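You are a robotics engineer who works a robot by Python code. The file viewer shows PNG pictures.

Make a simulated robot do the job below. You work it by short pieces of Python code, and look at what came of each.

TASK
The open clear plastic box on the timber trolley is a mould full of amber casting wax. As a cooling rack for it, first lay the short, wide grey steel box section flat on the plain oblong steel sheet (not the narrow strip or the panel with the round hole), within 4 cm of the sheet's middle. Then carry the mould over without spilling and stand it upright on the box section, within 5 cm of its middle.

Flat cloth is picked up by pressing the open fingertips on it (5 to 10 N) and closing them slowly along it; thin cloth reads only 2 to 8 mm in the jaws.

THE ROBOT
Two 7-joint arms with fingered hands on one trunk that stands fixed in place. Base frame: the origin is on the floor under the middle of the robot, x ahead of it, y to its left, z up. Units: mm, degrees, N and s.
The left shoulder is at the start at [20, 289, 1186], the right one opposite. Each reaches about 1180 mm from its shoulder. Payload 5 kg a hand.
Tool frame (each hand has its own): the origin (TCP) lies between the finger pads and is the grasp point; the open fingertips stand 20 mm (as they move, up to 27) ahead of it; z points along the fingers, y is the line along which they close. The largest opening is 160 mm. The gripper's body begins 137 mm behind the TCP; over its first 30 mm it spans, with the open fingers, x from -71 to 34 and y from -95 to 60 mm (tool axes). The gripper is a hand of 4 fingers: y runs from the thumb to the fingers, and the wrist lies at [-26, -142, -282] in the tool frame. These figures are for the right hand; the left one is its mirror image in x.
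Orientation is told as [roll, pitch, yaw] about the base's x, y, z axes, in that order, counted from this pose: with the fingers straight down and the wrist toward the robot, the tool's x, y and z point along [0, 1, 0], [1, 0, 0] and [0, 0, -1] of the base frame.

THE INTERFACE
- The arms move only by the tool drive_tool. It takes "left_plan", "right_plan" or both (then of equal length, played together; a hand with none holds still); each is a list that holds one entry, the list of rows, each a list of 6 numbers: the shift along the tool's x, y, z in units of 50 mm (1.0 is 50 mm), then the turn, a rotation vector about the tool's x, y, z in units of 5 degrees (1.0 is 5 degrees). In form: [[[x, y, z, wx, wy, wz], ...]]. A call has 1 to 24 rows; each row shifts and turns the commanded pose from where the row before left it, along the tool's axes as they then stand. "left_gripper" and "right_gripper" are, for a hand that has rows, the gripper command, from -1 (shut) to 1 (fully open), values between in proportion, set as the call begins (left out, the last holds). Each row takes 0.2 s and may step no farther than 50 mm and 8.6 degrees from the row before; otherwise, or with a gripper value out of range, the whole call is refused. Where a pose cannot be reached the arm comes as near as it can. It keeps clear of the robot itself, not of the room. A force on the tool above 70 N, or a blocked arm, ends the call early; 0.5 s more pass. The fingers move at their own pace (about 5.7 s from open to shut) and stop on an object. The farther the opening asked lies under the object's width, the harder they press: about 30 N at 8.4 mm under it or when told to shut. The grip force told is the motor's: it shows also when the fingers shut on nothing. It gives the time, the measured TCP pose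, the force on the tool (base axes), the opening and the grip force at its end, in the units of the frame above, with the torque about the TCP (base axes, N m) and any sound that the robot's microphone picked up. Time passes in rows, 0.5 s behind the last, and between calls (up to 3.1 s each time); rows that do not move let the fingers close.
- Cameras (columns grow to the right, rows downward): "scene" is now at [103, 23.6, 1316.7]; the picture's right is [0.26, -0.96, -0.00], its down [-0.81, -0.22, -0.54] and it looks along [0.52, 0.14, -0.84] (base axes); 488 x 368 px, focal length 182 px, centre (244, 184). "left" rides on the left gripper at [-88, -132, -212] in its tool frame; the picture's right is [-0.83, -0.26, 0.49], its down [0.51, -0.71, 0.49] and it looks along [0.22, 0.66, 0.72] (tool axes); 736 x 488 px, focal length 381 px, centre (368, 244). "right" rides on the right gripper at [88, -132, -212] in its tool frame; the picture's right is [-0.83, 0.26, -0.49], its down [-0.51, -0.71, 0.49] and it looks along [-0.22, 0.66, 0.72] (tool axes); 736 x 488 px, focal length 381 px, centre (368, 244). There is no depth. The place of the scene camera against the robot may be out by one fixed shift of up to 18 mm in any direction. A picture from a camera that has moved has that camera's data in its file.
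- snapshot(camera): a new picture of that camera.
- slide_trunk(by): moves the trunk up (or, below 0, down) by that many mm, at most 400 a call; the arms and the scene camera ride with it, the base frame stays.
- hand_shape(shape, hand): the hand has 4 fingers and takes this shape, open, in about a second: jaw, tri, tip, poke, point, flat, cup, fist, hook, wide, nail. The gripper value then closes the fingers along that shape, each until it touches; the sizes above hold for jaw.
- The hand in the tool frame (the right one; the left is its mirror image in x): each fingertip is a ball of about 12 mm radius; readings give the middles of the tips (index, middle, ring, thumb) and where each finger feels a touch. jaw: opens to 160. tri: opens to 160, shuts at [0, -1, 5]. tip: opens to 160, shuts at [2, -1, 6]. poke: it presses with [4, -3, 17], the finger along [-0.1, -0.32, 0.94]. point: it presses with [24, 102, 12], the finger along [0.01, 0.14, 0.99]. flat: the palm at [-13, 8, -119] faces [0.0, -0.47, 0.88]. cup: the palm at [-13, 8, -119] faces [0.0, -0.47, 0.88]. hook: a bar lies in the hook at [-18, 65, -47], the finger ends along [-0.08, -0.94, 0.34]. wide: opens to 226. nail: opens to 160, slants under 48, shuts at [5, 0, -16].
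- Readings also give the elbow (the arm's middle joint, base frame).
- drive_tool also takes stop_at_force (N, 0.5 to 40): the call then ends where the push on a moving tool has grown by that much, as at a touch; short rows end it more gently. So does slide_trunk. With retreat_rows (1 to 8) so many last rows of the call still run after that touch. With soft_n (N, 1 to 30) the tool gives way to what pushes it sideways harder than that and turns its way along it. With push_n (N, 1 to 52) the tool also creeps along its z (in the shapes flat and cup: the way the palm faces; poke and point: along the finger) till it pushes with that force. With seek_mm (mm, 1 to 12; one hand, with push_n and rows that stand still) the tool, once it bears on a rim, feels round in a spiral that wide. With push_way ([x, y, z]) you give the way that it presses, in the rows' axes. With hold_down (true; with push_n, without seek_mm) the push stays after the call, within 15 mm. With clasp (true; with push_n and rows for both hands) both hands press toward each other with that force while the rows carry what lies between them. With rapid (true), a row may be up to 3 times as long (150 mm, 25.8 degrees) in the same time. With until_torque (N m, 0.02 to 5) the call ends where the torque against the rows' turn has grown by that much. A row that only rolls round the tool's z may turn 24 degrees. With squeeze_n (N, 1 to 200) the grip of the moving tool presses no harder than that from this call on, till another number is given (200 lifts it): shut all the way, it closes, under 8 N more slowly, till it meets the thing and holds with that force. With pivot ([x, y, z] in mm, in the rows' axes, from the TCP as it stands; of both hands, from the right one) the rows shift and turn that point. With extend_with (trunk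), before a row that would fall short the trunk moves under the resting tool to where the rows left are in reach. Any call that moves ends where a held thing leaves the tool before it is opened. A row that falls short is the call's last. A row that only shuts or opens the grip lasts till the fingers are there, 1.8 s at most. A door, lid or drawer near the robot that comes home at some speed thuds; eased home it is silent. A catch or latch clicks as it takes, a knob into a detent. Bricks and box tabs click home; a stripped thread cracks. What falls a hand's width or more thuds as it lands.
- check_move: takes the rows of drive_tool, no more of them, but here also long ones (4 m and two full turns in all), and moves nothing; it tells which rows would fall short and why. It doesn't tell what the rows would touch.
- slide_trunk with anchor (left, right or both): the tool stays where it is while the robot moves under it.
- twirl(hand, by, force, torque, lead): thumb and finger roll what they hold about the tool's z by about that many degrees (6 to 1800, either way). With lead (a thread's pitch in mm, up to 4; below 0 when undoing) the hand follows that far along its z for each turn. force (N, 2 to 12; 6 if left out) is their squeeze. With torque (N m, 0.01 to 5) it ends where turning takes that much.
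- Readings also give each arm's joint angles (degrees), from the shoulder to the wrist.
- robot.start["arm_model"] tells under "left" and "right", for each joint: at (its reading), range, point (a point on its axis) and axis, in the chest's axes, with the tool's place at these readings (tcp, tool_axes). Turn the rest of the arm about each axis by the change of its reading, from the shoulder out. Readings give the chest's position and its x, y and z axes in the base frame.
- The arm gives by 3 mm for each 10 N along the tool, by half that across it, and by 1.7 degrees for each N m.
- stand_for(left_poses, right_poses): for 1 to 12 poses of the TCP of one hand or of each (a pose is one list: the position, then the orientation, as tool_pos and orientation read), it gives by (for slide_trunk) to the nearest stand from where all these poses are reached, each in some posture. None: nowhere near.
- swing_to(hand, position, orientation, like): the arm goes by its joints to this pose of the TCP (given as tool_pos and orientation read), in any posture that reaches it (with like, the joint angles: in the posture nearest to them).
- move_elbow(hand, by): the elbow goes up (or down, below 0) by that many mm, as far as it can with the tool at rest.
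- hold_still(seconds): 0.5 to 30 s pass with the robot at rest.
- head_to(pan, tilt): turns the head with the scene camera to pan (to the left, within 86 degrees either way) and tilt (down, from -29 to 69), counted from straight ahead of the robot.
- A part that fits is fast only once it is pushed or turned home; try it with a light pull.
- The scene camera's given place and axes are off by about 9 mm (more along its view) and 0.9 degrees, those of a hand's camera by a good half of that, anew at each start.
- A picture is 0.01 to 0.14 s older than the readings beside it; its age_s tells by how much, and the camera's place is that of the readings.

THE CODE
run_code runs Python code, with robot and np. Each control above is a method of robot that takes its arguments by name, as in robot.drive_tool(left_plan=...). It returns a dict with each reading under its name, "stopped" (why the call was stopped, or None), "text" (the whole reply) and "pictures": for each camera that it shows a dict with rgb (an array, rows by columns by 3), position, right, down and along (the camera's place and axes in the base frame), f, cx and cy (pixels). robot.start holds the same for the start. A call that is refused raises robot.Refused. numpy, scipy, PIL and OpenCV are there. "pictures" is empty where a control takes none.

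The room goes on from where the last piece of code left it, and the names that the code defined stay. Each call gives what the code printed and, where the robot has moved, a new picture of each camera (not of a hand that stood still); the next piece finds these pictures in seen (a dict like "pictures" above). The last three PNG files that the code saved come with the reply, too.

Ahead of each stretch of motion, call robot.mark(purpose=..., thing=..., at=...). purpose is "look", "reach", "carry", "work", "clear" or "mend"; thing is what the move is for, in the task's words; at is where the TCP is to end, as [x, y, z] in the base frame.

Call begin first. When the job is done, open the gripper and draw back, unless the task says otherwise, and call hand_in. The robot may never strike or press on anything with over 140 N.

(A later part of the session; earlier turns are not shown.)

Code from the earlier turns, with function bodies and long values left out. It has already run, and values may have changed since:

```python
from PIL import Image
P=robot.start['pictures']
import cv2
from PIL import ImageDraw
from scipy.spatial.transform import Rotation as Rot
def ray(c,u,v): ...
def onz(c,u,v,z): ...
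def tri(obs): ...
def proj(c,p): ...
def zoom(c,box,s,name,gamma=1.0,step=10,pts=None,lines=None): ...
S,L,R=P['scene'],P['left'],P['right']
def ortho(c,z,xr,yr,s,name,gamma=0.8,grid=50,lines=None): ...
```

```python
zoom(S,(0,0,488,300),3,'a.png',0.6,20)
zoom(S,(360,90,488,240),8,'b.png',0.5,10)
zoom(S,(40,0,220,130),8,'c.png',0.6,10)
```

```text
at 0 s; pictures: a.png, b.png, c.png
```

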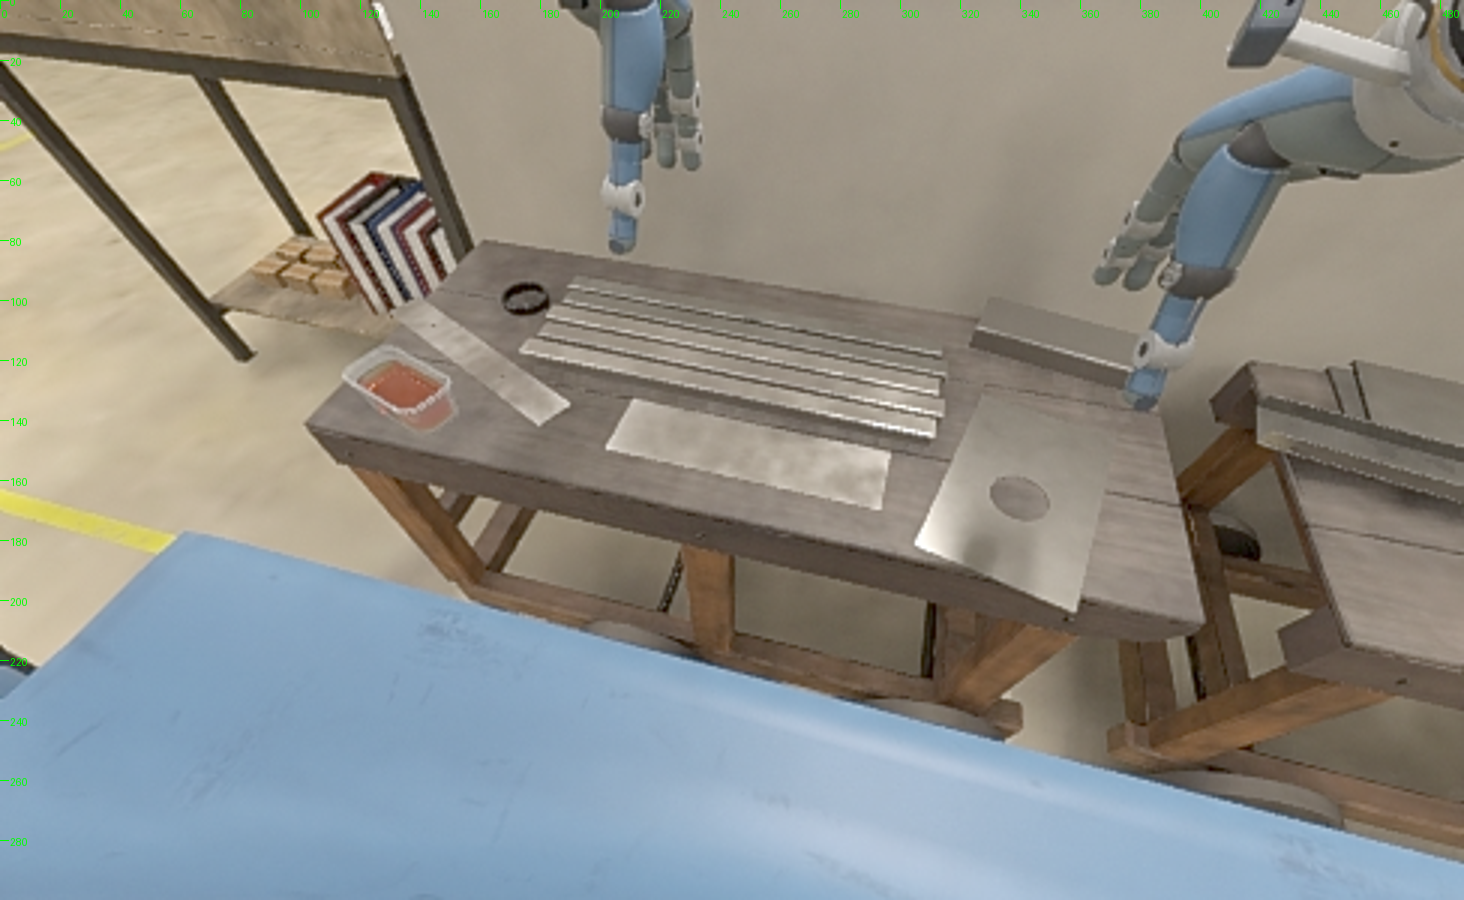

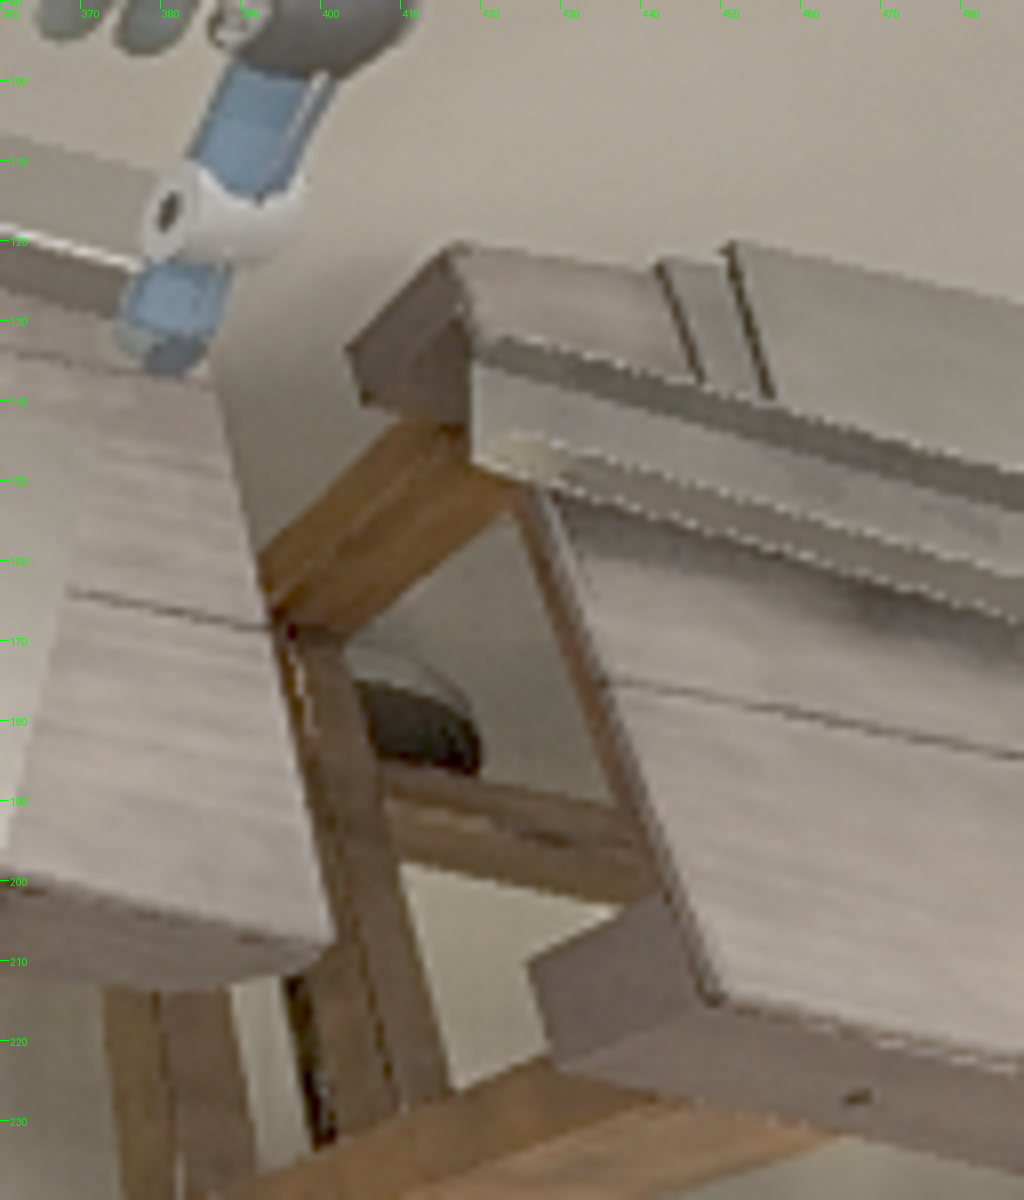

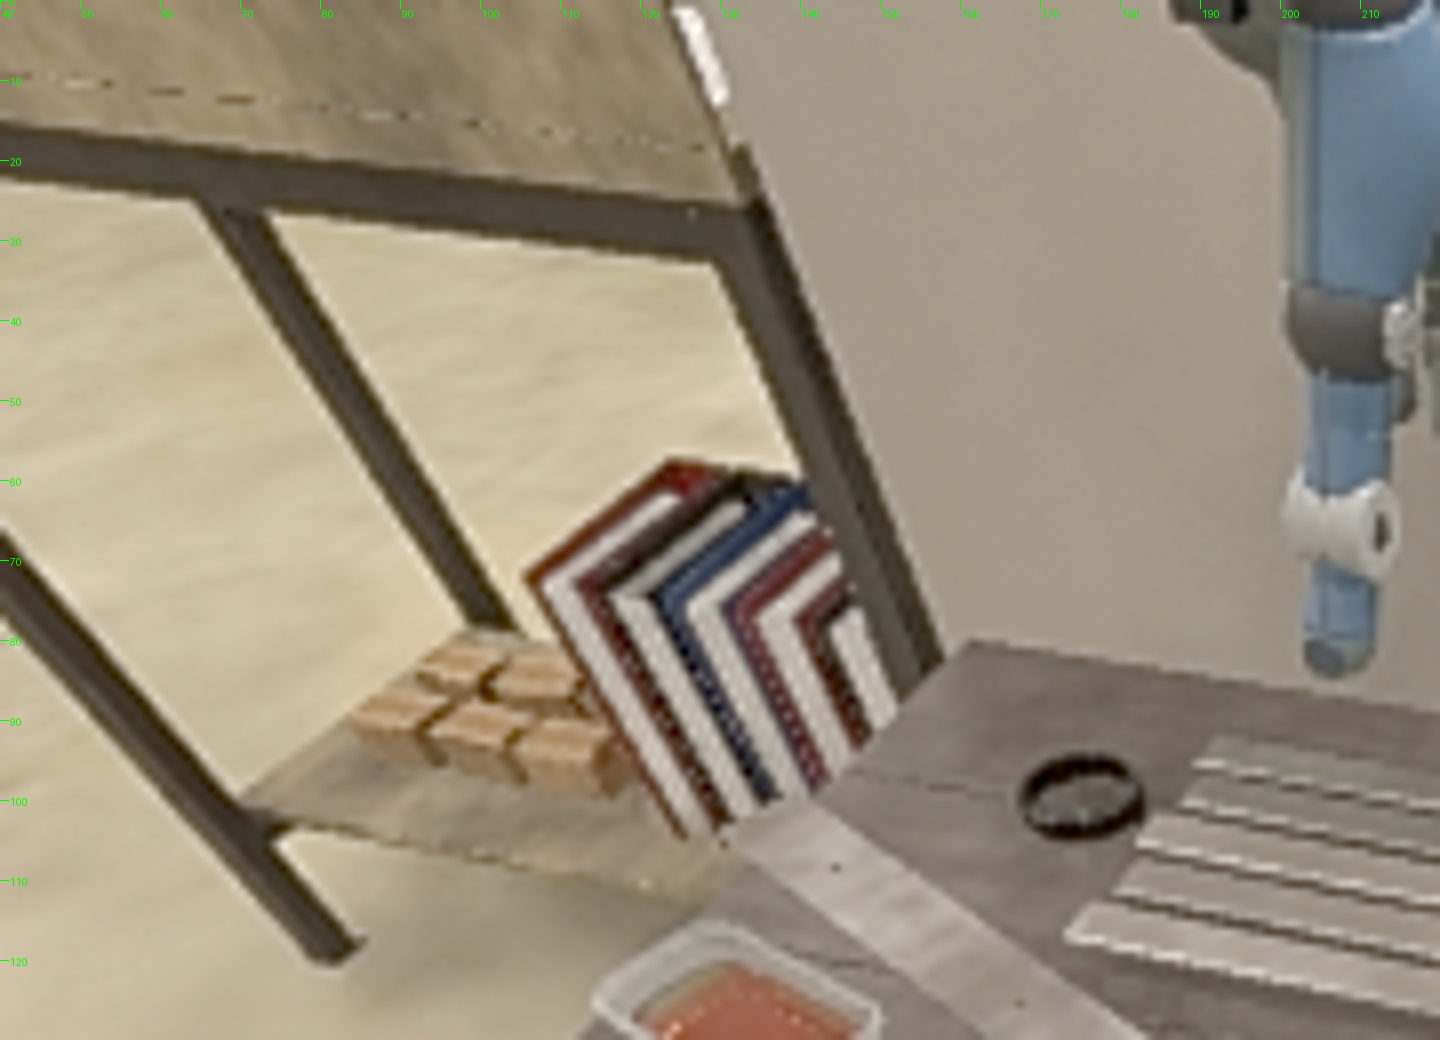

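```python
print('shelf foot',onz(S,81,120,0).round())
print('wall foot between',onz(S,425,188,0).round(),onz(S,425,201,0).round())
print('2nd trolley corner',onz(S,417,120.5,728).round(),onz(S,449,215,728).round())
print('wheel',onz(S,413,175,100).round())
for uv in [(127,0),(133,18),(157,81)]:
    o,d=ray(S,*uv); print([ (o+d*(x-o[0])/d[0]).round() for x in (1100,1150,1200)])
print('box edges',onz(S,325.3,109,765),onz(S,377,123,765),onz(R,324,183.5,763),onz(R,425,268,763),onz(R,316,195,728),onz(R,417,280,728))
print(robot.stand_for(right_poses=[[990,-290,755,0,0,-10],[641,148,757,0,0,0]],left_poses=[[585,650,780,0,0,-18],[641,148,815,0,0,0]]))
print(robot.stand_for(right_poses=[[990,-290,755,0,0,-10]]))
```

```text
shelf foot [1262. 2226.    0.]
wall foot between [ 1288. -1237.     0.] [ 1151. -1206.     0.]
2nd trolley corner [1056. -601.  728.] [ 533. -592.  728.]
wheel [ 1310. -1078.   100.]
[array([1100.,  864., 1068.]), array([1150.,  907., 1056.]), array([1200.,  949., 1043.])]
[array([1100.,  870., 1003.]), array([1150.,  913.,  988.]), array([1200.,  955.,  972.])]
[array([1100.,  876.,  695.]), array([1150.,  918.,  663.]), array([1200.,  961.,  632.])]
box edges [ 973.2517511  -149.59087533  765.        ] [ 928.54211056 -381.41125782  765.        ] [ 972.72349658 -156.84405426  763.        ] [ 928.35440872 -377.22585584  763.        ] [ 974.15176636 -156.47499375  728.        ] [ 925.95432904 -385.78668903  728.        ]
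{'stopped': None, 'text': 'by: None', 'by': None, 'pictures': {}}
{'stopped': None, 'text': 'by: None', 'by': None, 'pictures': {}}
at 0 s; pictures: scene
```

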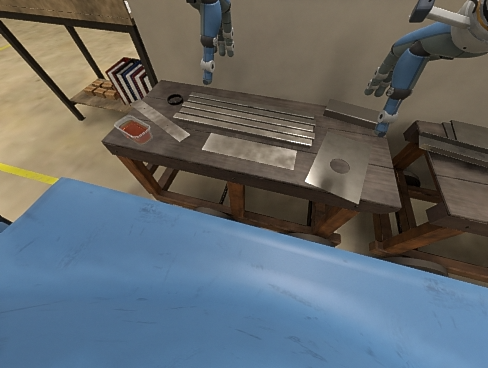

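```python
R0=np.array([[0,1,0],[1,0,0],[0,0,-1]],float).T
def ori2R(o): return Rot.from_euler('xyz',o,degrees=True).as_matrix()@R0
def R2ori(M): return Rot.from_matrix(M@R0.T).as_euler('xyz',degrees=True)
def rows_from(poses):
    rows=[]
    for (p0,M0),(p1,M1) in zip(poses[:-1],poses[1:]):
        rows.append([float(x) for x in np.r_[M0.T@(np.array(p1)-p0)/50,Rot.from_matrix(M0.T@M1).as_rotvec(degrees=True)/5]])
    return rows
st=robot.start
def pose(r,h): return np.array(r[h+'_tool_pos'],float),ori2R(r[h+'_orientation'])
def PO(p,o): return np.array(p,float),ori2R(o)
for o in ([0,0,-11],[0,-10,-11],[0,-20,-11]):
    rows=rows_from([pose(st,'right'),PO([990,-290,850],o),PO([990,-290,755],o)])
    print(o,robot.check_move(right_plan=[rows])['text'])
    print(robot.stand_for(right_poses=[[990,-290,755]+o])['text'])
print(robot.stand_for(right_poses=[[641,148,757,0,0,0]])['text'])
print(robot.stand_for(left_poses=[[585,650,780,0,0,-18],[641,148,815,0,0,0]])['text'])
```

```text
[0, 0, -11] every row is in reach
right fingertips at the last pose, as now bent (base frame): [[1081.0, -296.0, 753.0], [1076.0, -326.0, 752.0], [1071.0, -355.0, 758.0], [898.0, -272.0, 754.0]]
by: None
[0, -10, -11] every row is in reach
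right fingertips at the last pose, as now bent (base frame): [[1080.0, -296.0, 768.0], [1076.0, -326.0, 768.0], [1070.0, -354.0, 774.0], [900.0, -272.0, 738.0]]
by: -100.0
[0, -20, -11] every row is in reach
right fingertips at the last pose, as now bent (base frame): [[1077.0, -296.0, 784.0], [1072.0, -325.0, 783.0], [1066.0, -353.0, 789.0], [905.0, -273.0, 723.0]]
by: -100.0
by: 0.0
by: 0.0
at 0 s; pictures: scene
```

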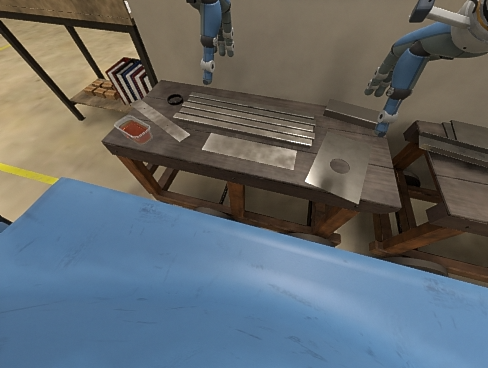

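```python
AM=robot.start['arm_model']
def fk(h,q):
    m=AM[h];T=np.eye(4);pts=[]
    for i in range(7):
        p=np.array(m['point'][i]);a=np.array(m['axis'][i]);a=a/np.linalg.norm(a)
        pts.append(T[:3,:3]@p+T[:3,3])
        Rm=Rot.from_rotvec(a*np.radians(q[i]-m['at'][i])).as_matrix()
        A=np.eye(4);A[:3,:3]=Rm;A[:3,3]=p-Rm@p;T=T@A
    return T[:3,:3]@np.array(m['tcp'])+T[:3,3],T[:3,:3]@np.array(m['tool_axes']).T,pts
for e in (2,10,20,30,40,50,60):
    q=list(AM['right']['at']);q[3]=e;_,_,pts=fk('right',q);print(e,np.linalg.norm(pts[5]-pts[1]).round())
p,M=PO([995,-290,752],[0,0,-11.5]);w=p+M@np.array([-26,-142,-282]);print(w)
for dz in (0,-50,-100,-150): print(dz,np.linalg.norm(w-np.array([20,-289,1186+dz])))
```

```text
2 861.0
10 863.0
20 859.0
30 849.0
40 832.0
50 809.0
60 780.0
[ 850.66712565 -287.16779563 1034.        ]
0 844.461503330262
-50 836.90813749587
-100 832.2951583463682
-150 830.6715539891842
at 0 s; pictures: none, as the robot has not moved
```

```python
from scipy.spatial.transform import Slerp
from scipy.interpolate import CubicSpline
def ease(n,kind='cos'):
    t=np.linspace(0,1,n+1)
    return (1-np.cos(np.pi*t))/2 if kind=='cos' else (10*t**3-15*t**4+6*t**5 if kind=='mj' else t)
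def line(a,b,n,kind='cos'):
    s=ease(n,kind);sl=Slerp([0,1],Rot.from_matrix([a[1],b[1]]))
    return [(a[0]+(b[0]-a[0])*x,sl(min(1,max(0,x))).as_matrix()) for x in s]
def g(w): return w/80-1
def show(r,hs=('left','right')):
    print('t',r['t'],'stopped',r['stopped'])
    for k,v in r.items():
        if any(k.startswith(h) for h in hs) or k in('sound','chest position') : print(' ',k,v)
    extra=[k for k in r if k not in robot.start and not k.startswith(('left','right'))]
    for k in extra: print(' ',k,r[k])
def lim(rows): 
    a=np.array(rows);return np.linalg.norm(a[:,:3],axis=1).max()*50,np.linalg.norm(a[:,3:],axis=1).max()*5
cmd={'right':PO([988,-283,845],[0,0,-11.5]),'left':PO([570,675,970],[0,0,-17])}
rr=rows_from(line(pose(st,'right'),cmd['right'],15));lr=rows_from(line(pose(st,'left'),cmd['left'],15))
print(lim(rr),lim(lr));c=robot.check_move(left_plan=[lr],right_plan=[rr]);print(c['text'])
if c['text'].startswith('every row'):
    robot.mark(purpose='reach',thing='short, wide grey steel box section',at=[988,-283,845])
    r=robot.drive_tool(left_plan=[lr],right_plan=[rr],left_gripper=g(140),right_gripper=g(140));show(r)
```

```text
(np.float64(41.042046552968344), np.float64(1.2021226212077165)) (np.float64(45.03455234892243), np.float64(1.7561090690782521))
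every row is in reach
left fingertips at the last pose, as now bent (base frame): [[651.0, 638.0, 966.0], [661.0, 666.0, 965.0], [670.0, 694.0, 971.0], [478.0, 702.0, 968.0]]
right fingertips at the last pose, as now bent (base frame): [[1078.0, -290.0, 843.0], [1073.0, -320.0, 842.0], [1069.0, -348.0, 848.0], [896.0, -264.0, 844.0]]
t 4.4 stopped None
  left_tool_pos [567.1, 674.6, 968.4]
  left_orientation [0.0, -0.2, -16.7]
  left_ft_force [0.1, -0.2, -0.5]
  left_wrist_torque [0.04, -0.02, 0.0]
  left_gripper_width 138.5
  left_grip_force 0.0
  left_shape jaw
  left_fingertips [[-11.0, 81.8, 6.2], [19.2, 82.1, 6.2], [47.6, 83.1, -0.3], [0.0, -84.0, 4.1]]
  left_joint angles [171.9, 46.5, -28.7, 99.3, -1.6, -28.1, -64.2]
  left_elbow [93.6, 627.6, 1474.1]
  right_tool_pos [989.0, -281.4, 845.8]
  right_orientation [0.1, -0.3, -11.4]
  right_ft_force [0.3, 0.7, 0.3]
  right_wrist_torque [0.01, -0.01, 0.02]
  right_gripper_width 139.8
  right_grip_force 0.2
  right_shape jaw
  right_fingertips [[11.8, 81.9, 7.5], [-18.7, 82.3, 6.1], [-47.9, 82.6, 0.0], [-0.2, -83.2, 4.8]]
  right_joint angles [108.4, -6.5, -14.4, 47.4, 11.8, -25.4, 9.1]
  right_elbow [452.0, -246.4, 1294.6]
  left joints allow a turn about the tool's z of [150.0, -240.0]
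  right joints allow a turn about the tool's z of [30.0, -40.0]
  chest position [9.8, 4.4, 1183.0]
at 4 s; pictures: scene, right, left
```

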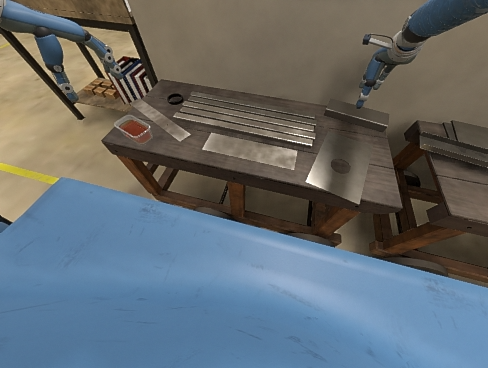

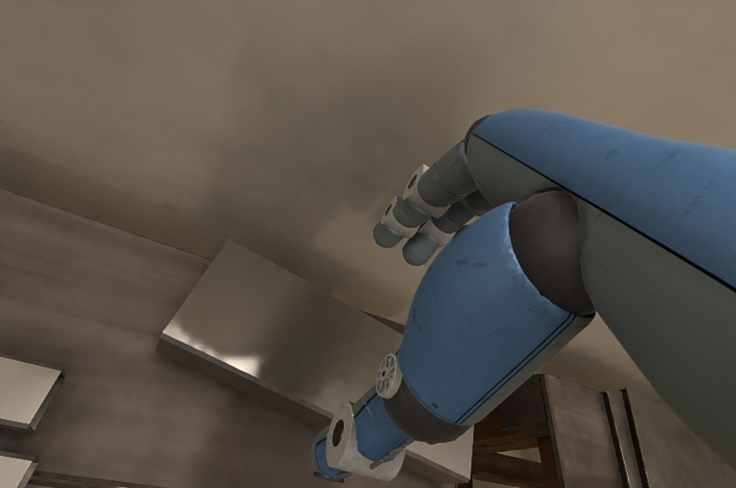

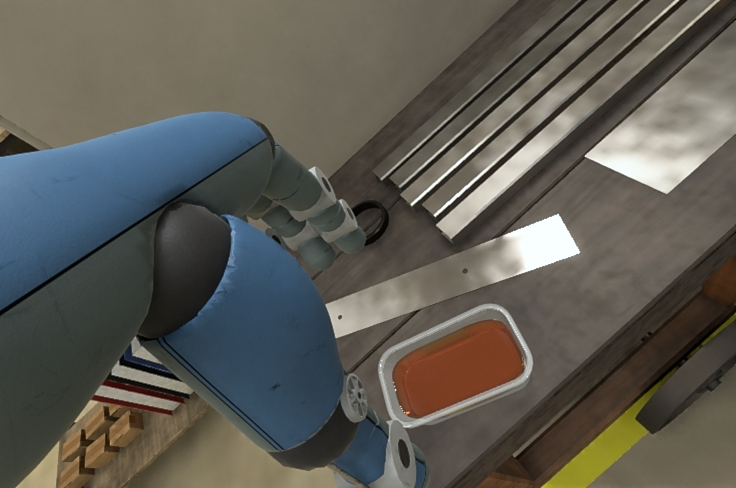

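```python
S1,L1,R1=seen['scene'],seen['left'],seen['right']
zoom(R1,(140,220,300,390),7,'a.png',0.7)
zoom(R1,(380,400,500,488),10,'b.png',0.7)
zoom(S1,(310,85,410,145),12,'c.png',0.7,5)
print(S1['position'],S1['along'],R1['position'])
```

```text
[ 104.4   27.2 1315.6] [ 0.5218  0.1427 -0.8411] [ 876.7 -168.8 1057.8]
at 4 s; pictures: a.png, b.png, c.png
```

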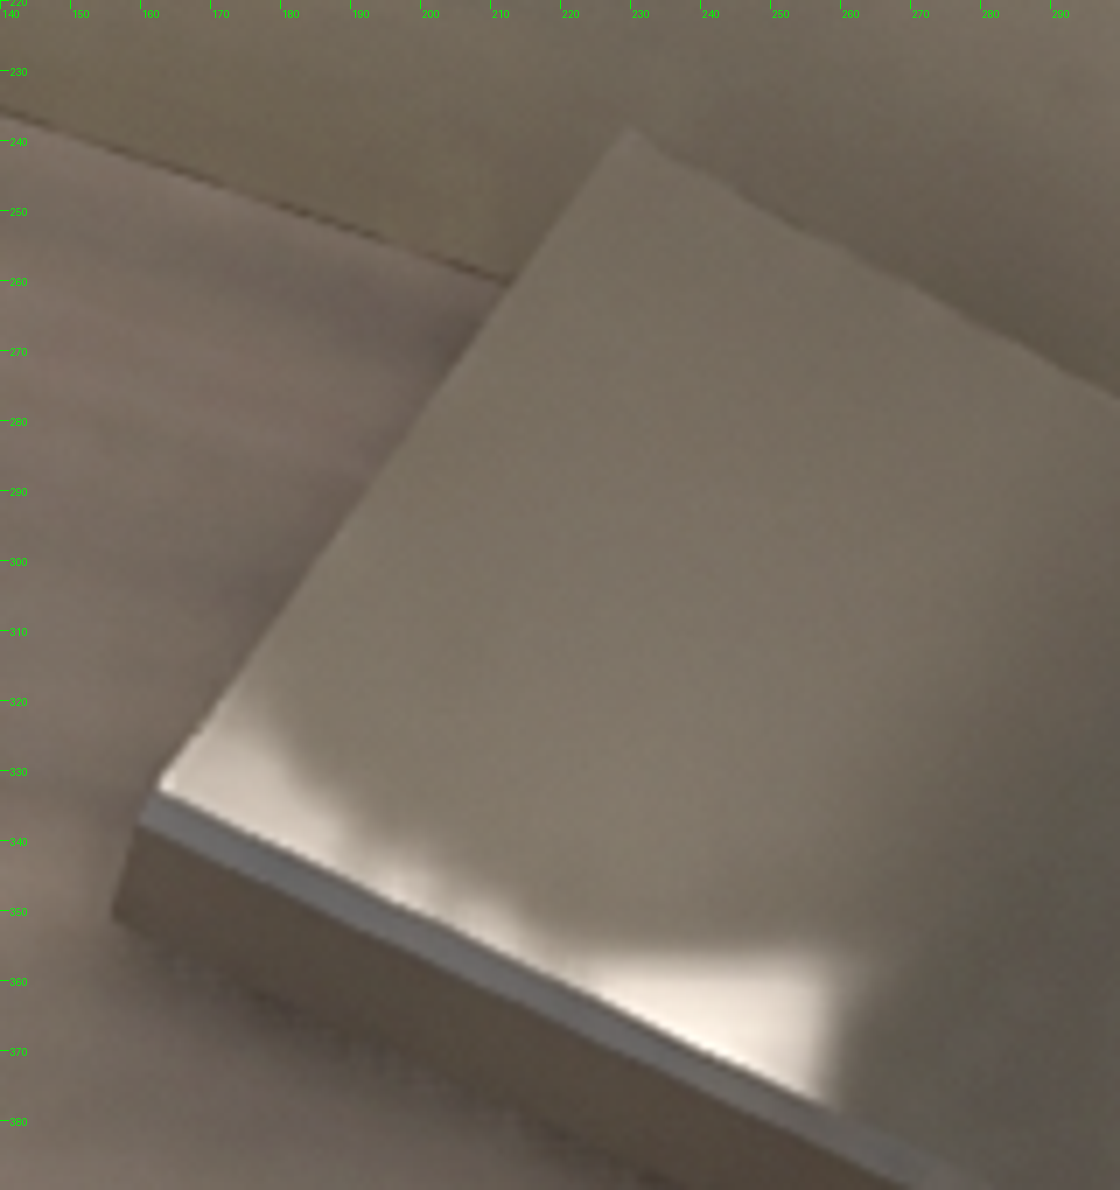

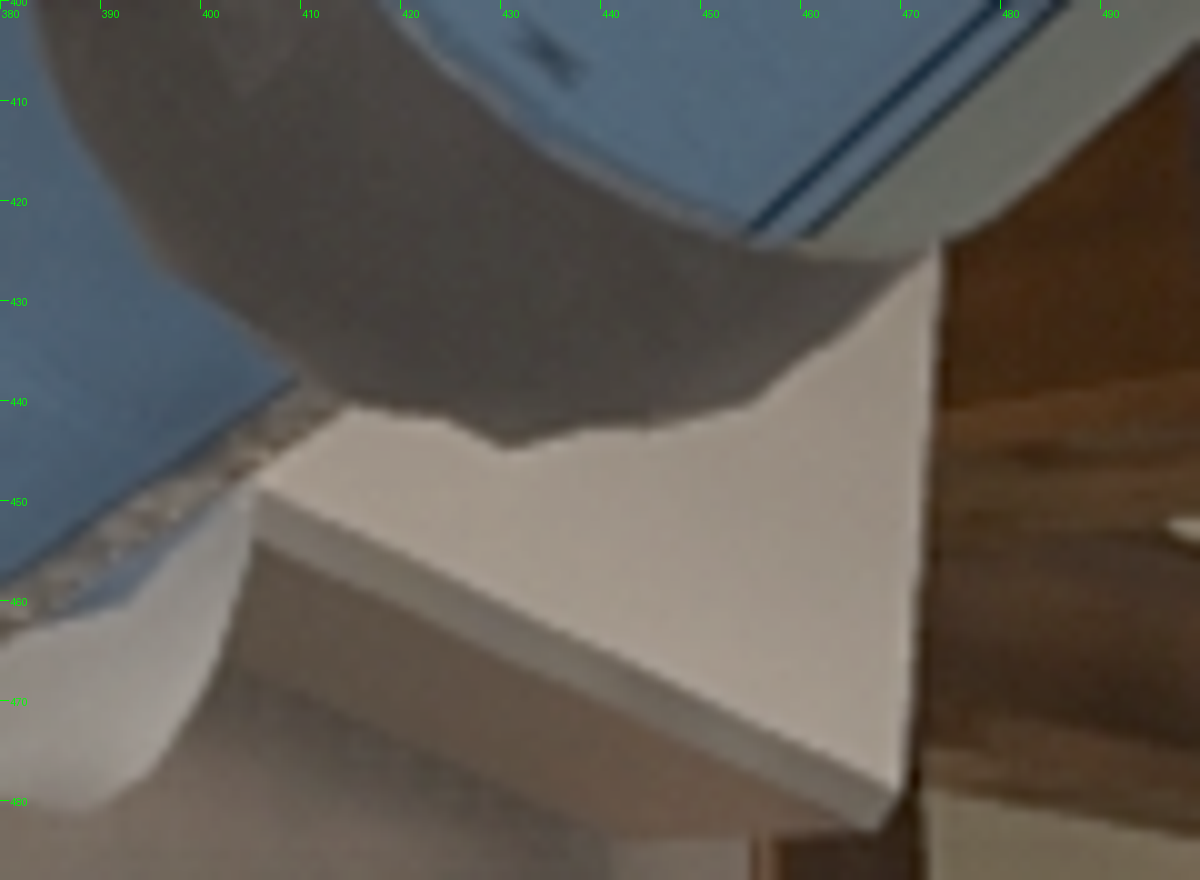

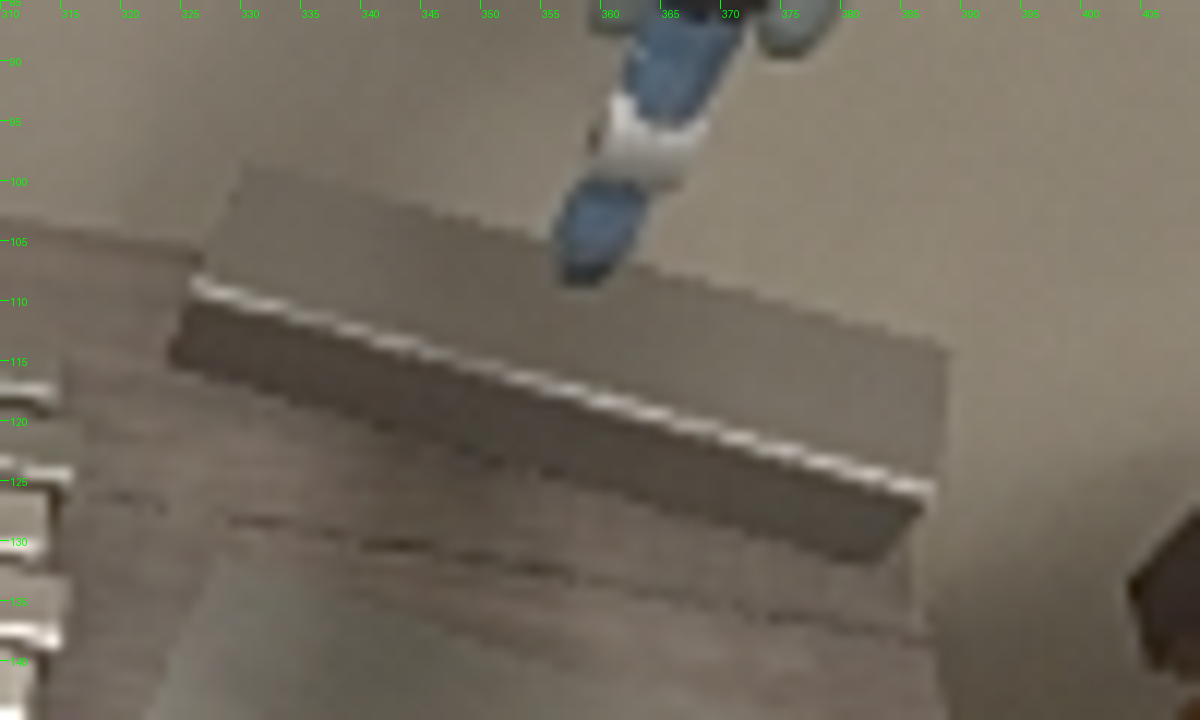

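```python
print('top NL',tri([(R1,161,335),(R,324,183.5)]),tri([(R1,161,335),(R,324,183.5),(L,649,89),(S1,325.8,108.7)]))
print('bot NL',tri([(R1,156,351),(R,316,195)]),tri([(R1,156,351),(R,316,195),(L,648,107.5)]))
print('top FL',tri([(R1,230,238),(R,350,159)]),tri([(R1,230,238),(L,617.5,54),(S1,330.5,98.3)]))
print('top NR',tri([(R1,469,481),(S1,387.8,126)]))
print('bar1',tri([(R1,31,428),(R,281,198.5)]))
for z in (762,768):
    a,b,c=onz(R1,159.5,337.3,z-3),onz(R1,230,238,z),onz(R1,467.7,483,z-3)
    print(a.round(1),b.round(1),c.round(1),'mid',((b+c)/2).round(1),'w',np.linalg.norm((b-a)[:2]),'l',np.linalg.norm(c-a),'yaw',np.degrees(np.arctan2(-(a-c)[0],(a-c)[1])))
print('sheet FL',tri([(L1,585,156),(L,424,423)]),tri([(L1,585,156),(S,211,132.7)]))
print('sheet NL',tri([(L1,667,193),(S,201.7,149.7)]))
print('strip hole',tri([(L1,340,317),(L,199,466)]),tri([(L1,340,317),(S,144.5,108.3)]))
print('wall foot',onz(R1,0,150,0),onz(R1,200,232,0))
```

```text
top NL (array([ 974.8, -157. ,  761. ]), [0.1, 0.1]) (array([ 972.3, -154.7,  762.1]), [3.2, 2.4, 6.5, 6.7])
bot NL (array([ 972.6, -156.8,  729.5]), [0.4, 0.4]) (array([ 972.9, -156.9,  723.5]), [1.4, 4.1, 5.3])
top FL (array([1074.4, -177.2,  755.8]), [0.4, 0.4]) (array([1065.1, -173.5,  765. ]), [4.0, 5.4, 5.2])
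top NR (array([ 918.7, -424.3,  766.4]), [1.9, 1.9])
bar1 (array([ 908.4, -111.4,  746.9]), [0.7, 0.7])
[ 973.6 -156.7  759. ] [1070.4 -176.6  762. ] [ 918.4 -431.7  759. ] mid [ 994.4 -304.1  760.5] w 98.8040616518819 l 280.5007110189328 yaw -11.359343194358368
[ 971.7 -157.   765. ] [1066.5 -176.4  768. ] [ 917.5 -426.4  765. ] mid [ 992.  -301.4  766.5] w 96.78108406903632 l 274.8681666209623 yaw -11.359343194358374
sheet FL (array([692.5, 347.6, 726. ]), [1.9, 1.9]) (array([693. , 347.7, 732.3]), [5.7, 5.7])
sheet NL (array([584.6, 349.7, 730.6]), [5.0, 5.0])
strip hole (array([778.5, 750.3, 731.5]), [3.7, 3.7]) (array([777.6, 747.8, 732.6]), [3.7, 3.7])
wall foot [1582.35018694  408.23977707    0.        ] [1552.87970682 -110.55865554    0.        ]
at 4 s; pictures: none, as the robot has not moved
```

```python
tgt=PO([993,-297,753],[0,0,-11.4])
rr=rows_from(line(pose(r,'right'),tgt,7));print(lim(rr))
c=robot.check_move(right_plan=[rr]);print(c['text'])
if c['text'].startswith('every row'):
    robot.mark(purpose='reach',thing='short, wide grey steel box section',at=[993,-297,753])
    r=robot.drive_tool(right_plan=[rr],right_gripper=g(130));show(r,('right',))
```

```text
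(np.float64(20.958589874608172), np.float64(0.0703672897988168))
every row is in reach
right fingertips at the last pose, as now bent (base frame): [[1073.0, -304.0, 747.0], [1067.0, -333.0, 748.0], [1063.0, -362.0, 754.0], [909.0, -282.0, 750.0]]
t 6.2 stopped None
  right_tool_pos [992.5, -298.0, 753.0]
  right_orientation [-0.2, 0.1, -11.2]
  right_ft_force [0.1, -0.1, -0.9]
  right_wrist_torque [0.04, 0.0, 0.0]
  right_gripper_width 132.1
  right_grip_force 0.1
  right_shape jaw
  right_fingertips [[10.1, 77.2, 6.7], [-18.8, 77.1, 6.3], [-48.3, 77.8, 0.0], [-0.3, -77.5, 5.2]]
  right_joint angles [98.6, -4.5, -14.9, 39.9, 11.2, -23.2, 9.7]
  right_elbow [467.0, -264.2, 1216.9]
  right joints allow a turn about the tool's z of [30.0, -30.0]
  chest position [10.0, 4.4, 1183.0]
at 6 s; pictures: scene, right
```

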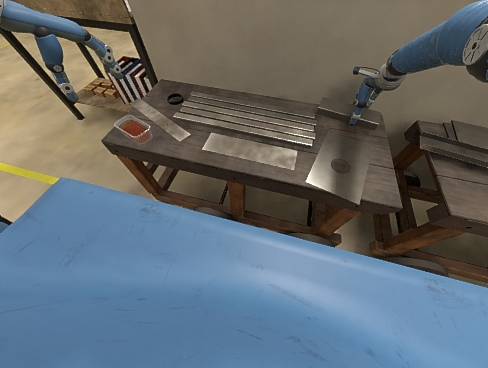

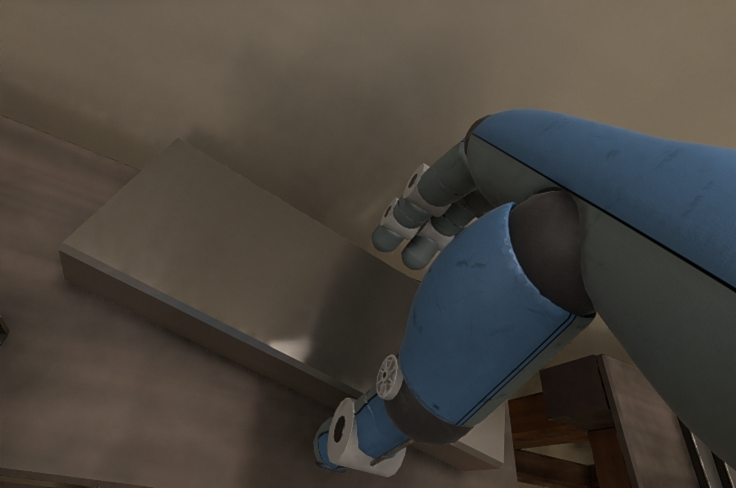

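```python
R2=seen['right']
zoom(R2,(40,120,220,300),6,'a.png',0.6)
print('top NL',tri([(R1,159.5,337.3),(R2,59,250)]),tri([(R1,159.5,337.3),(R2,59,250),(R,323,184.5)]))
print('bot NL',tri([(R1,156,351),(R2,64,278)]),tri([(R1,156,351),(R2,64,278),(R,316,195)]))
print('top FL',tri([(R1,230,238),(R2,178,137)]),tri([(R1,230,238),(R2,178,137),(R,350,159)]))
print('top NR',tri([(R1,467.7,483),(R2,501,467)]))
p,M=pose(r,'right');tips=[p+M@np.array(t) for t in r['right_fingertips']];print(np.round(tips))
zoom(R2,(280,180,540,488),4,'b.png',0.6,pts=tips)
```

```text
top NL (array([ 929.5, -158.4,  873.5]), [7.3, 7.3]) (array([ 956.7, -148.2,  789.8]), [11.9, 17.7, 12.6])
bot NL (array([ 926.5, -159.5,  865.1]), [6.7, 6.7]) (array([ 957.8, -147.8,  759.1]), [12.0, 18.8, 12.5])
top FL (array([1002.6, -165.6,  848.5]), [12.6, 12.6]) (array([1028.8, -165.9,  806.2]), [14.1, 16.9, 13.3])
top NR (array([ 952.6, -601.5,  561.5]), [7.5, 7.5])
[[1070. -303.  746.]
 [1064. -331.  747.]
 [1059. -360.  753.]
 [ 916. -283.  748.]]
at 6 s; pictures: a.png, b.png
```

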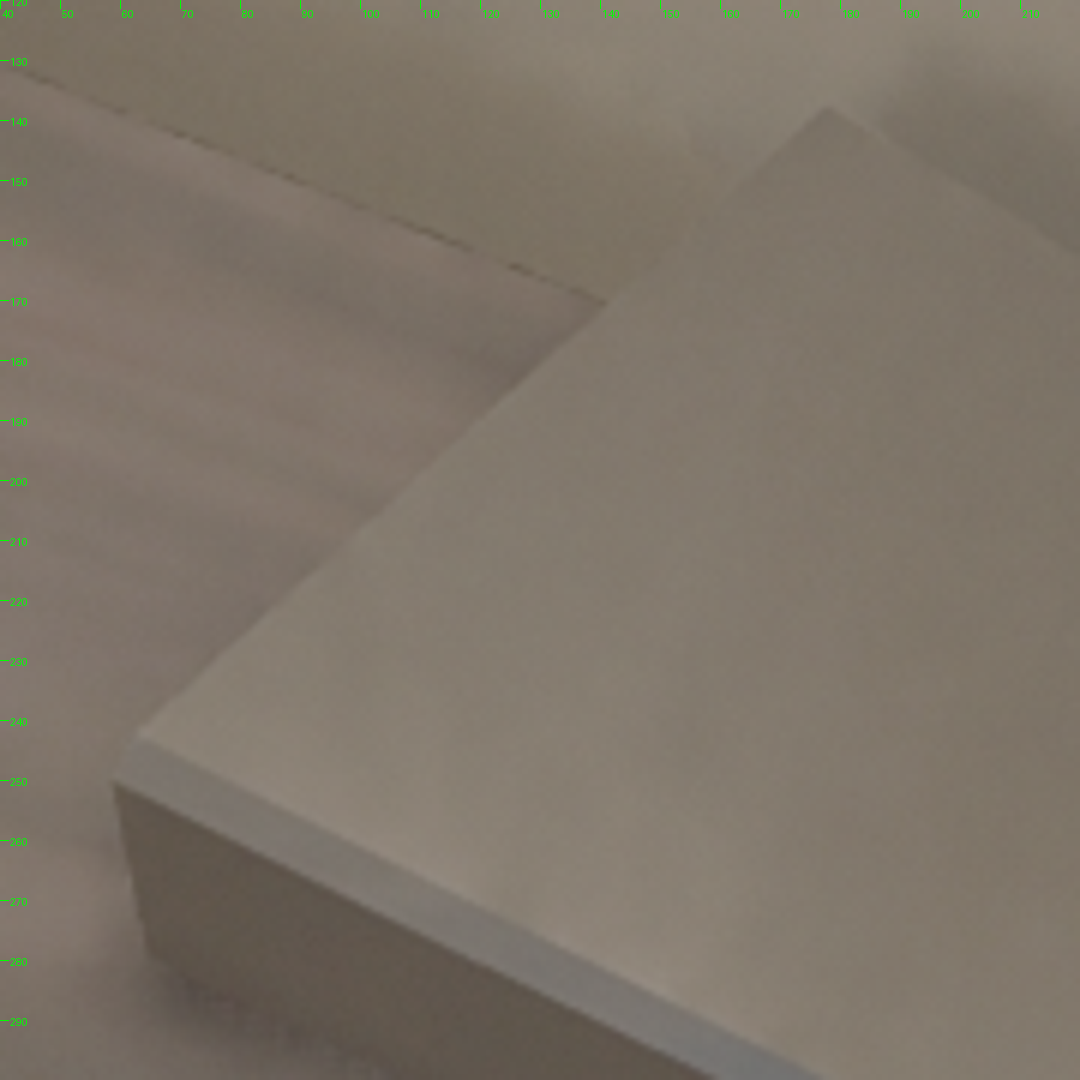

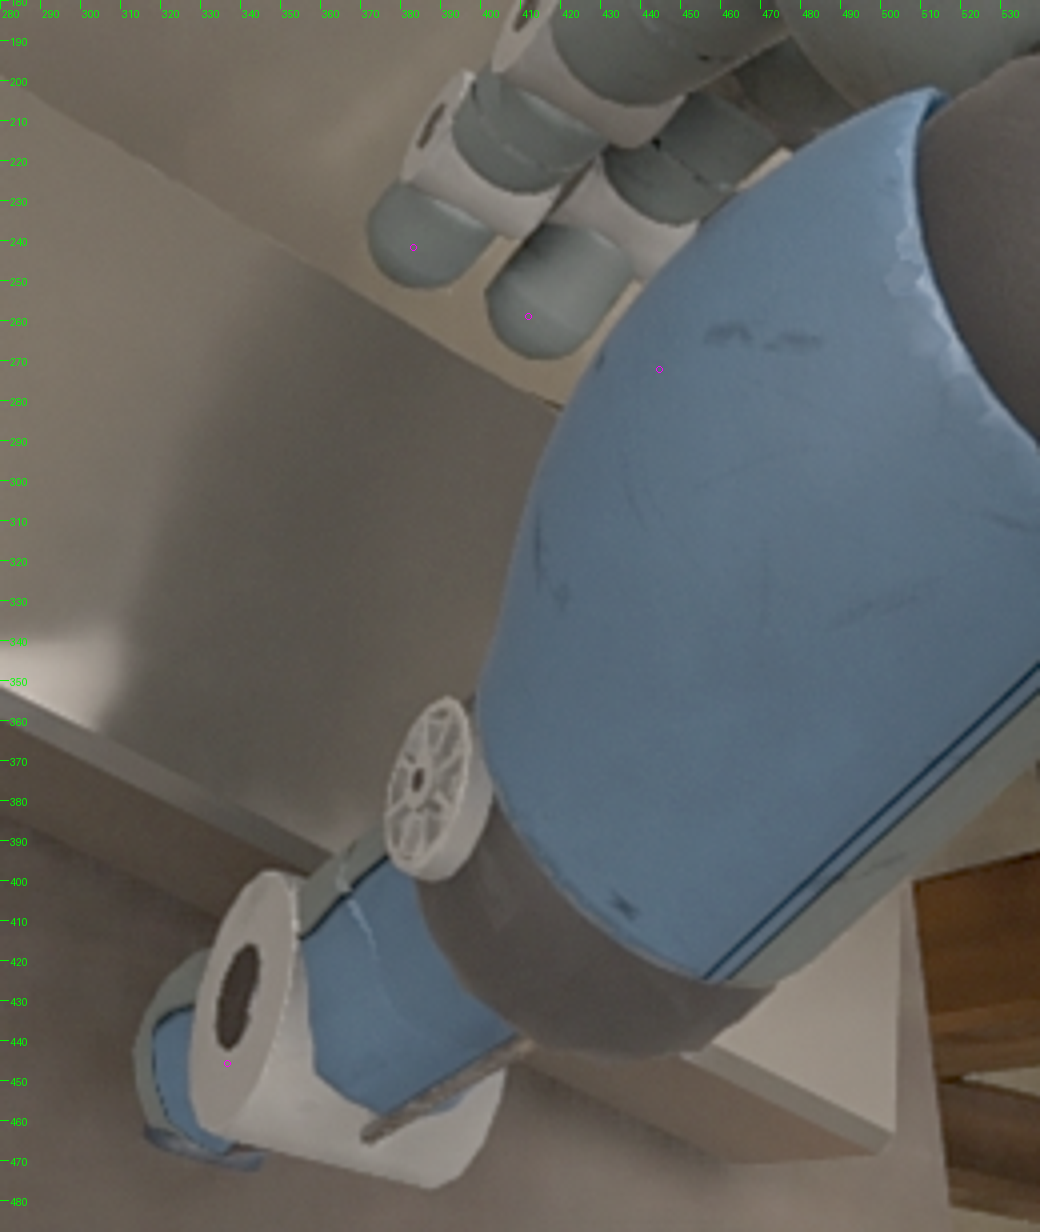

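```python
print(r['text'])
S2=seen['scene']
for z in (762,768):
    a,b,c=onz(R2,59,250,z-3),onz(R2,178,137.5,z),onz(R2,499.5,468.5,z-3)
    print(a.round(1),b.round(1),c.round(1),'mid',((b+c)/2).round(1),'w',np.linalg.norm((b-a)[:2]),'l',np.linalg.norm(c-a),'yaw',np.degrees(np.arctan2(-(a-c)[0],(a-c)[1])))
zoom(S1,(280,80,420,170),8,'a.png',0.7,10)
zoom(S2,(280,80,420,170),8,'b.png',0.7,10)
ortho(R1,762,(850,1150),(-500,-50),2,'o1.png');ortho(R2,762,(850,1150),(-500,-50),2,'o2.png')
Image.fromarray(np.vstack([np.array(Image.open('o1.png')),np.array(Image.open('o2.png'))])).save('c.png')
Image.fromarray(np.vstack([np.array(Image.open('a.png')),np.array(Image.open('b.png'))])).save('d.png')
import os
for f in('a.png','b.png','o1.png','o2.png'): os.remove(f)
```

```text
t: 6.2
left_tool_pos: [567.6, 674.5, 968.5]
left_orientation: [0.0, -0.2, -16.7]
left_ft_force: [-0.3, 0.0, -0.9]
left_wrist_torque: [-0.04, 0.01, -0.02]
left_gripper_width: 138.5
left_grip_force: 0.0
left_shape: jaw
left_fingertips: [[-11.0, 81.8, 6.2], [19.2, 82.1, 6.2], [47.6, 83.1, -0.3], [0.0, -84.0, 4.1]]
left_joint angles: [171.9, 46.6, -28.6, 99.3, -1.6, -28.2, -64.2]
left_elbow: [93.6, 627.6, 1474.1]
right_tool_pos: [992.5, -298.0, 753.0]
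right_orientation: [-0.2, 0.1, -11.2]
right_ft_force: [0.1, -0.1, -0.9]
right_wrist_torque: [0.04, 0.0, 0.0]
right_gripper_width: 132.1
right_grip_force: 0.1
right_shape: jaw
right_fingertips: [[10.1, 77.2, 6.7], [-18.8, 77.1, 6.3], [-48.3, 77.8, 0.0], [-0.3, -77.5, 5.2]]
right_joint angles: [98.6, -4.5, -14.9, 39.9, 11.2, -23.2, 9.7]
right_elbow: [467.0, -264.2, 1216.9]
right joints allow a turn about the tool's z of: [30.0, -30.0]
trunk travel left (down, up): [-187.0, 503.0]
chest position: [10.0, 4.4, 1183.0]
chest axes: [[1.0, 0.0, -0.0081], [0.0, 1.0, -0.003], [0.0081, 0.003, 1.0]]
head pan, tilt: [15.4, 56.8]
[ 974.5 -120.   759. ] [1070.8 -138.7  762. ] [ 919.6 -394.2  759. ] mid [ 995.2 -266.4  760.5] w 98.09215071688949 l 279.6340029205945 yaw -11.311665718167294
[ 971.8 -121.9  765. ] [1065.2 -140.1  768. ] [ 918.5 -388.1  765. ] mid [ 991.8 -264.1  766.5] w 95.16429664557747 l 271.5051074868563 yaw -11.311665718167294
at 6 s; pictures: c.png, d.png
```

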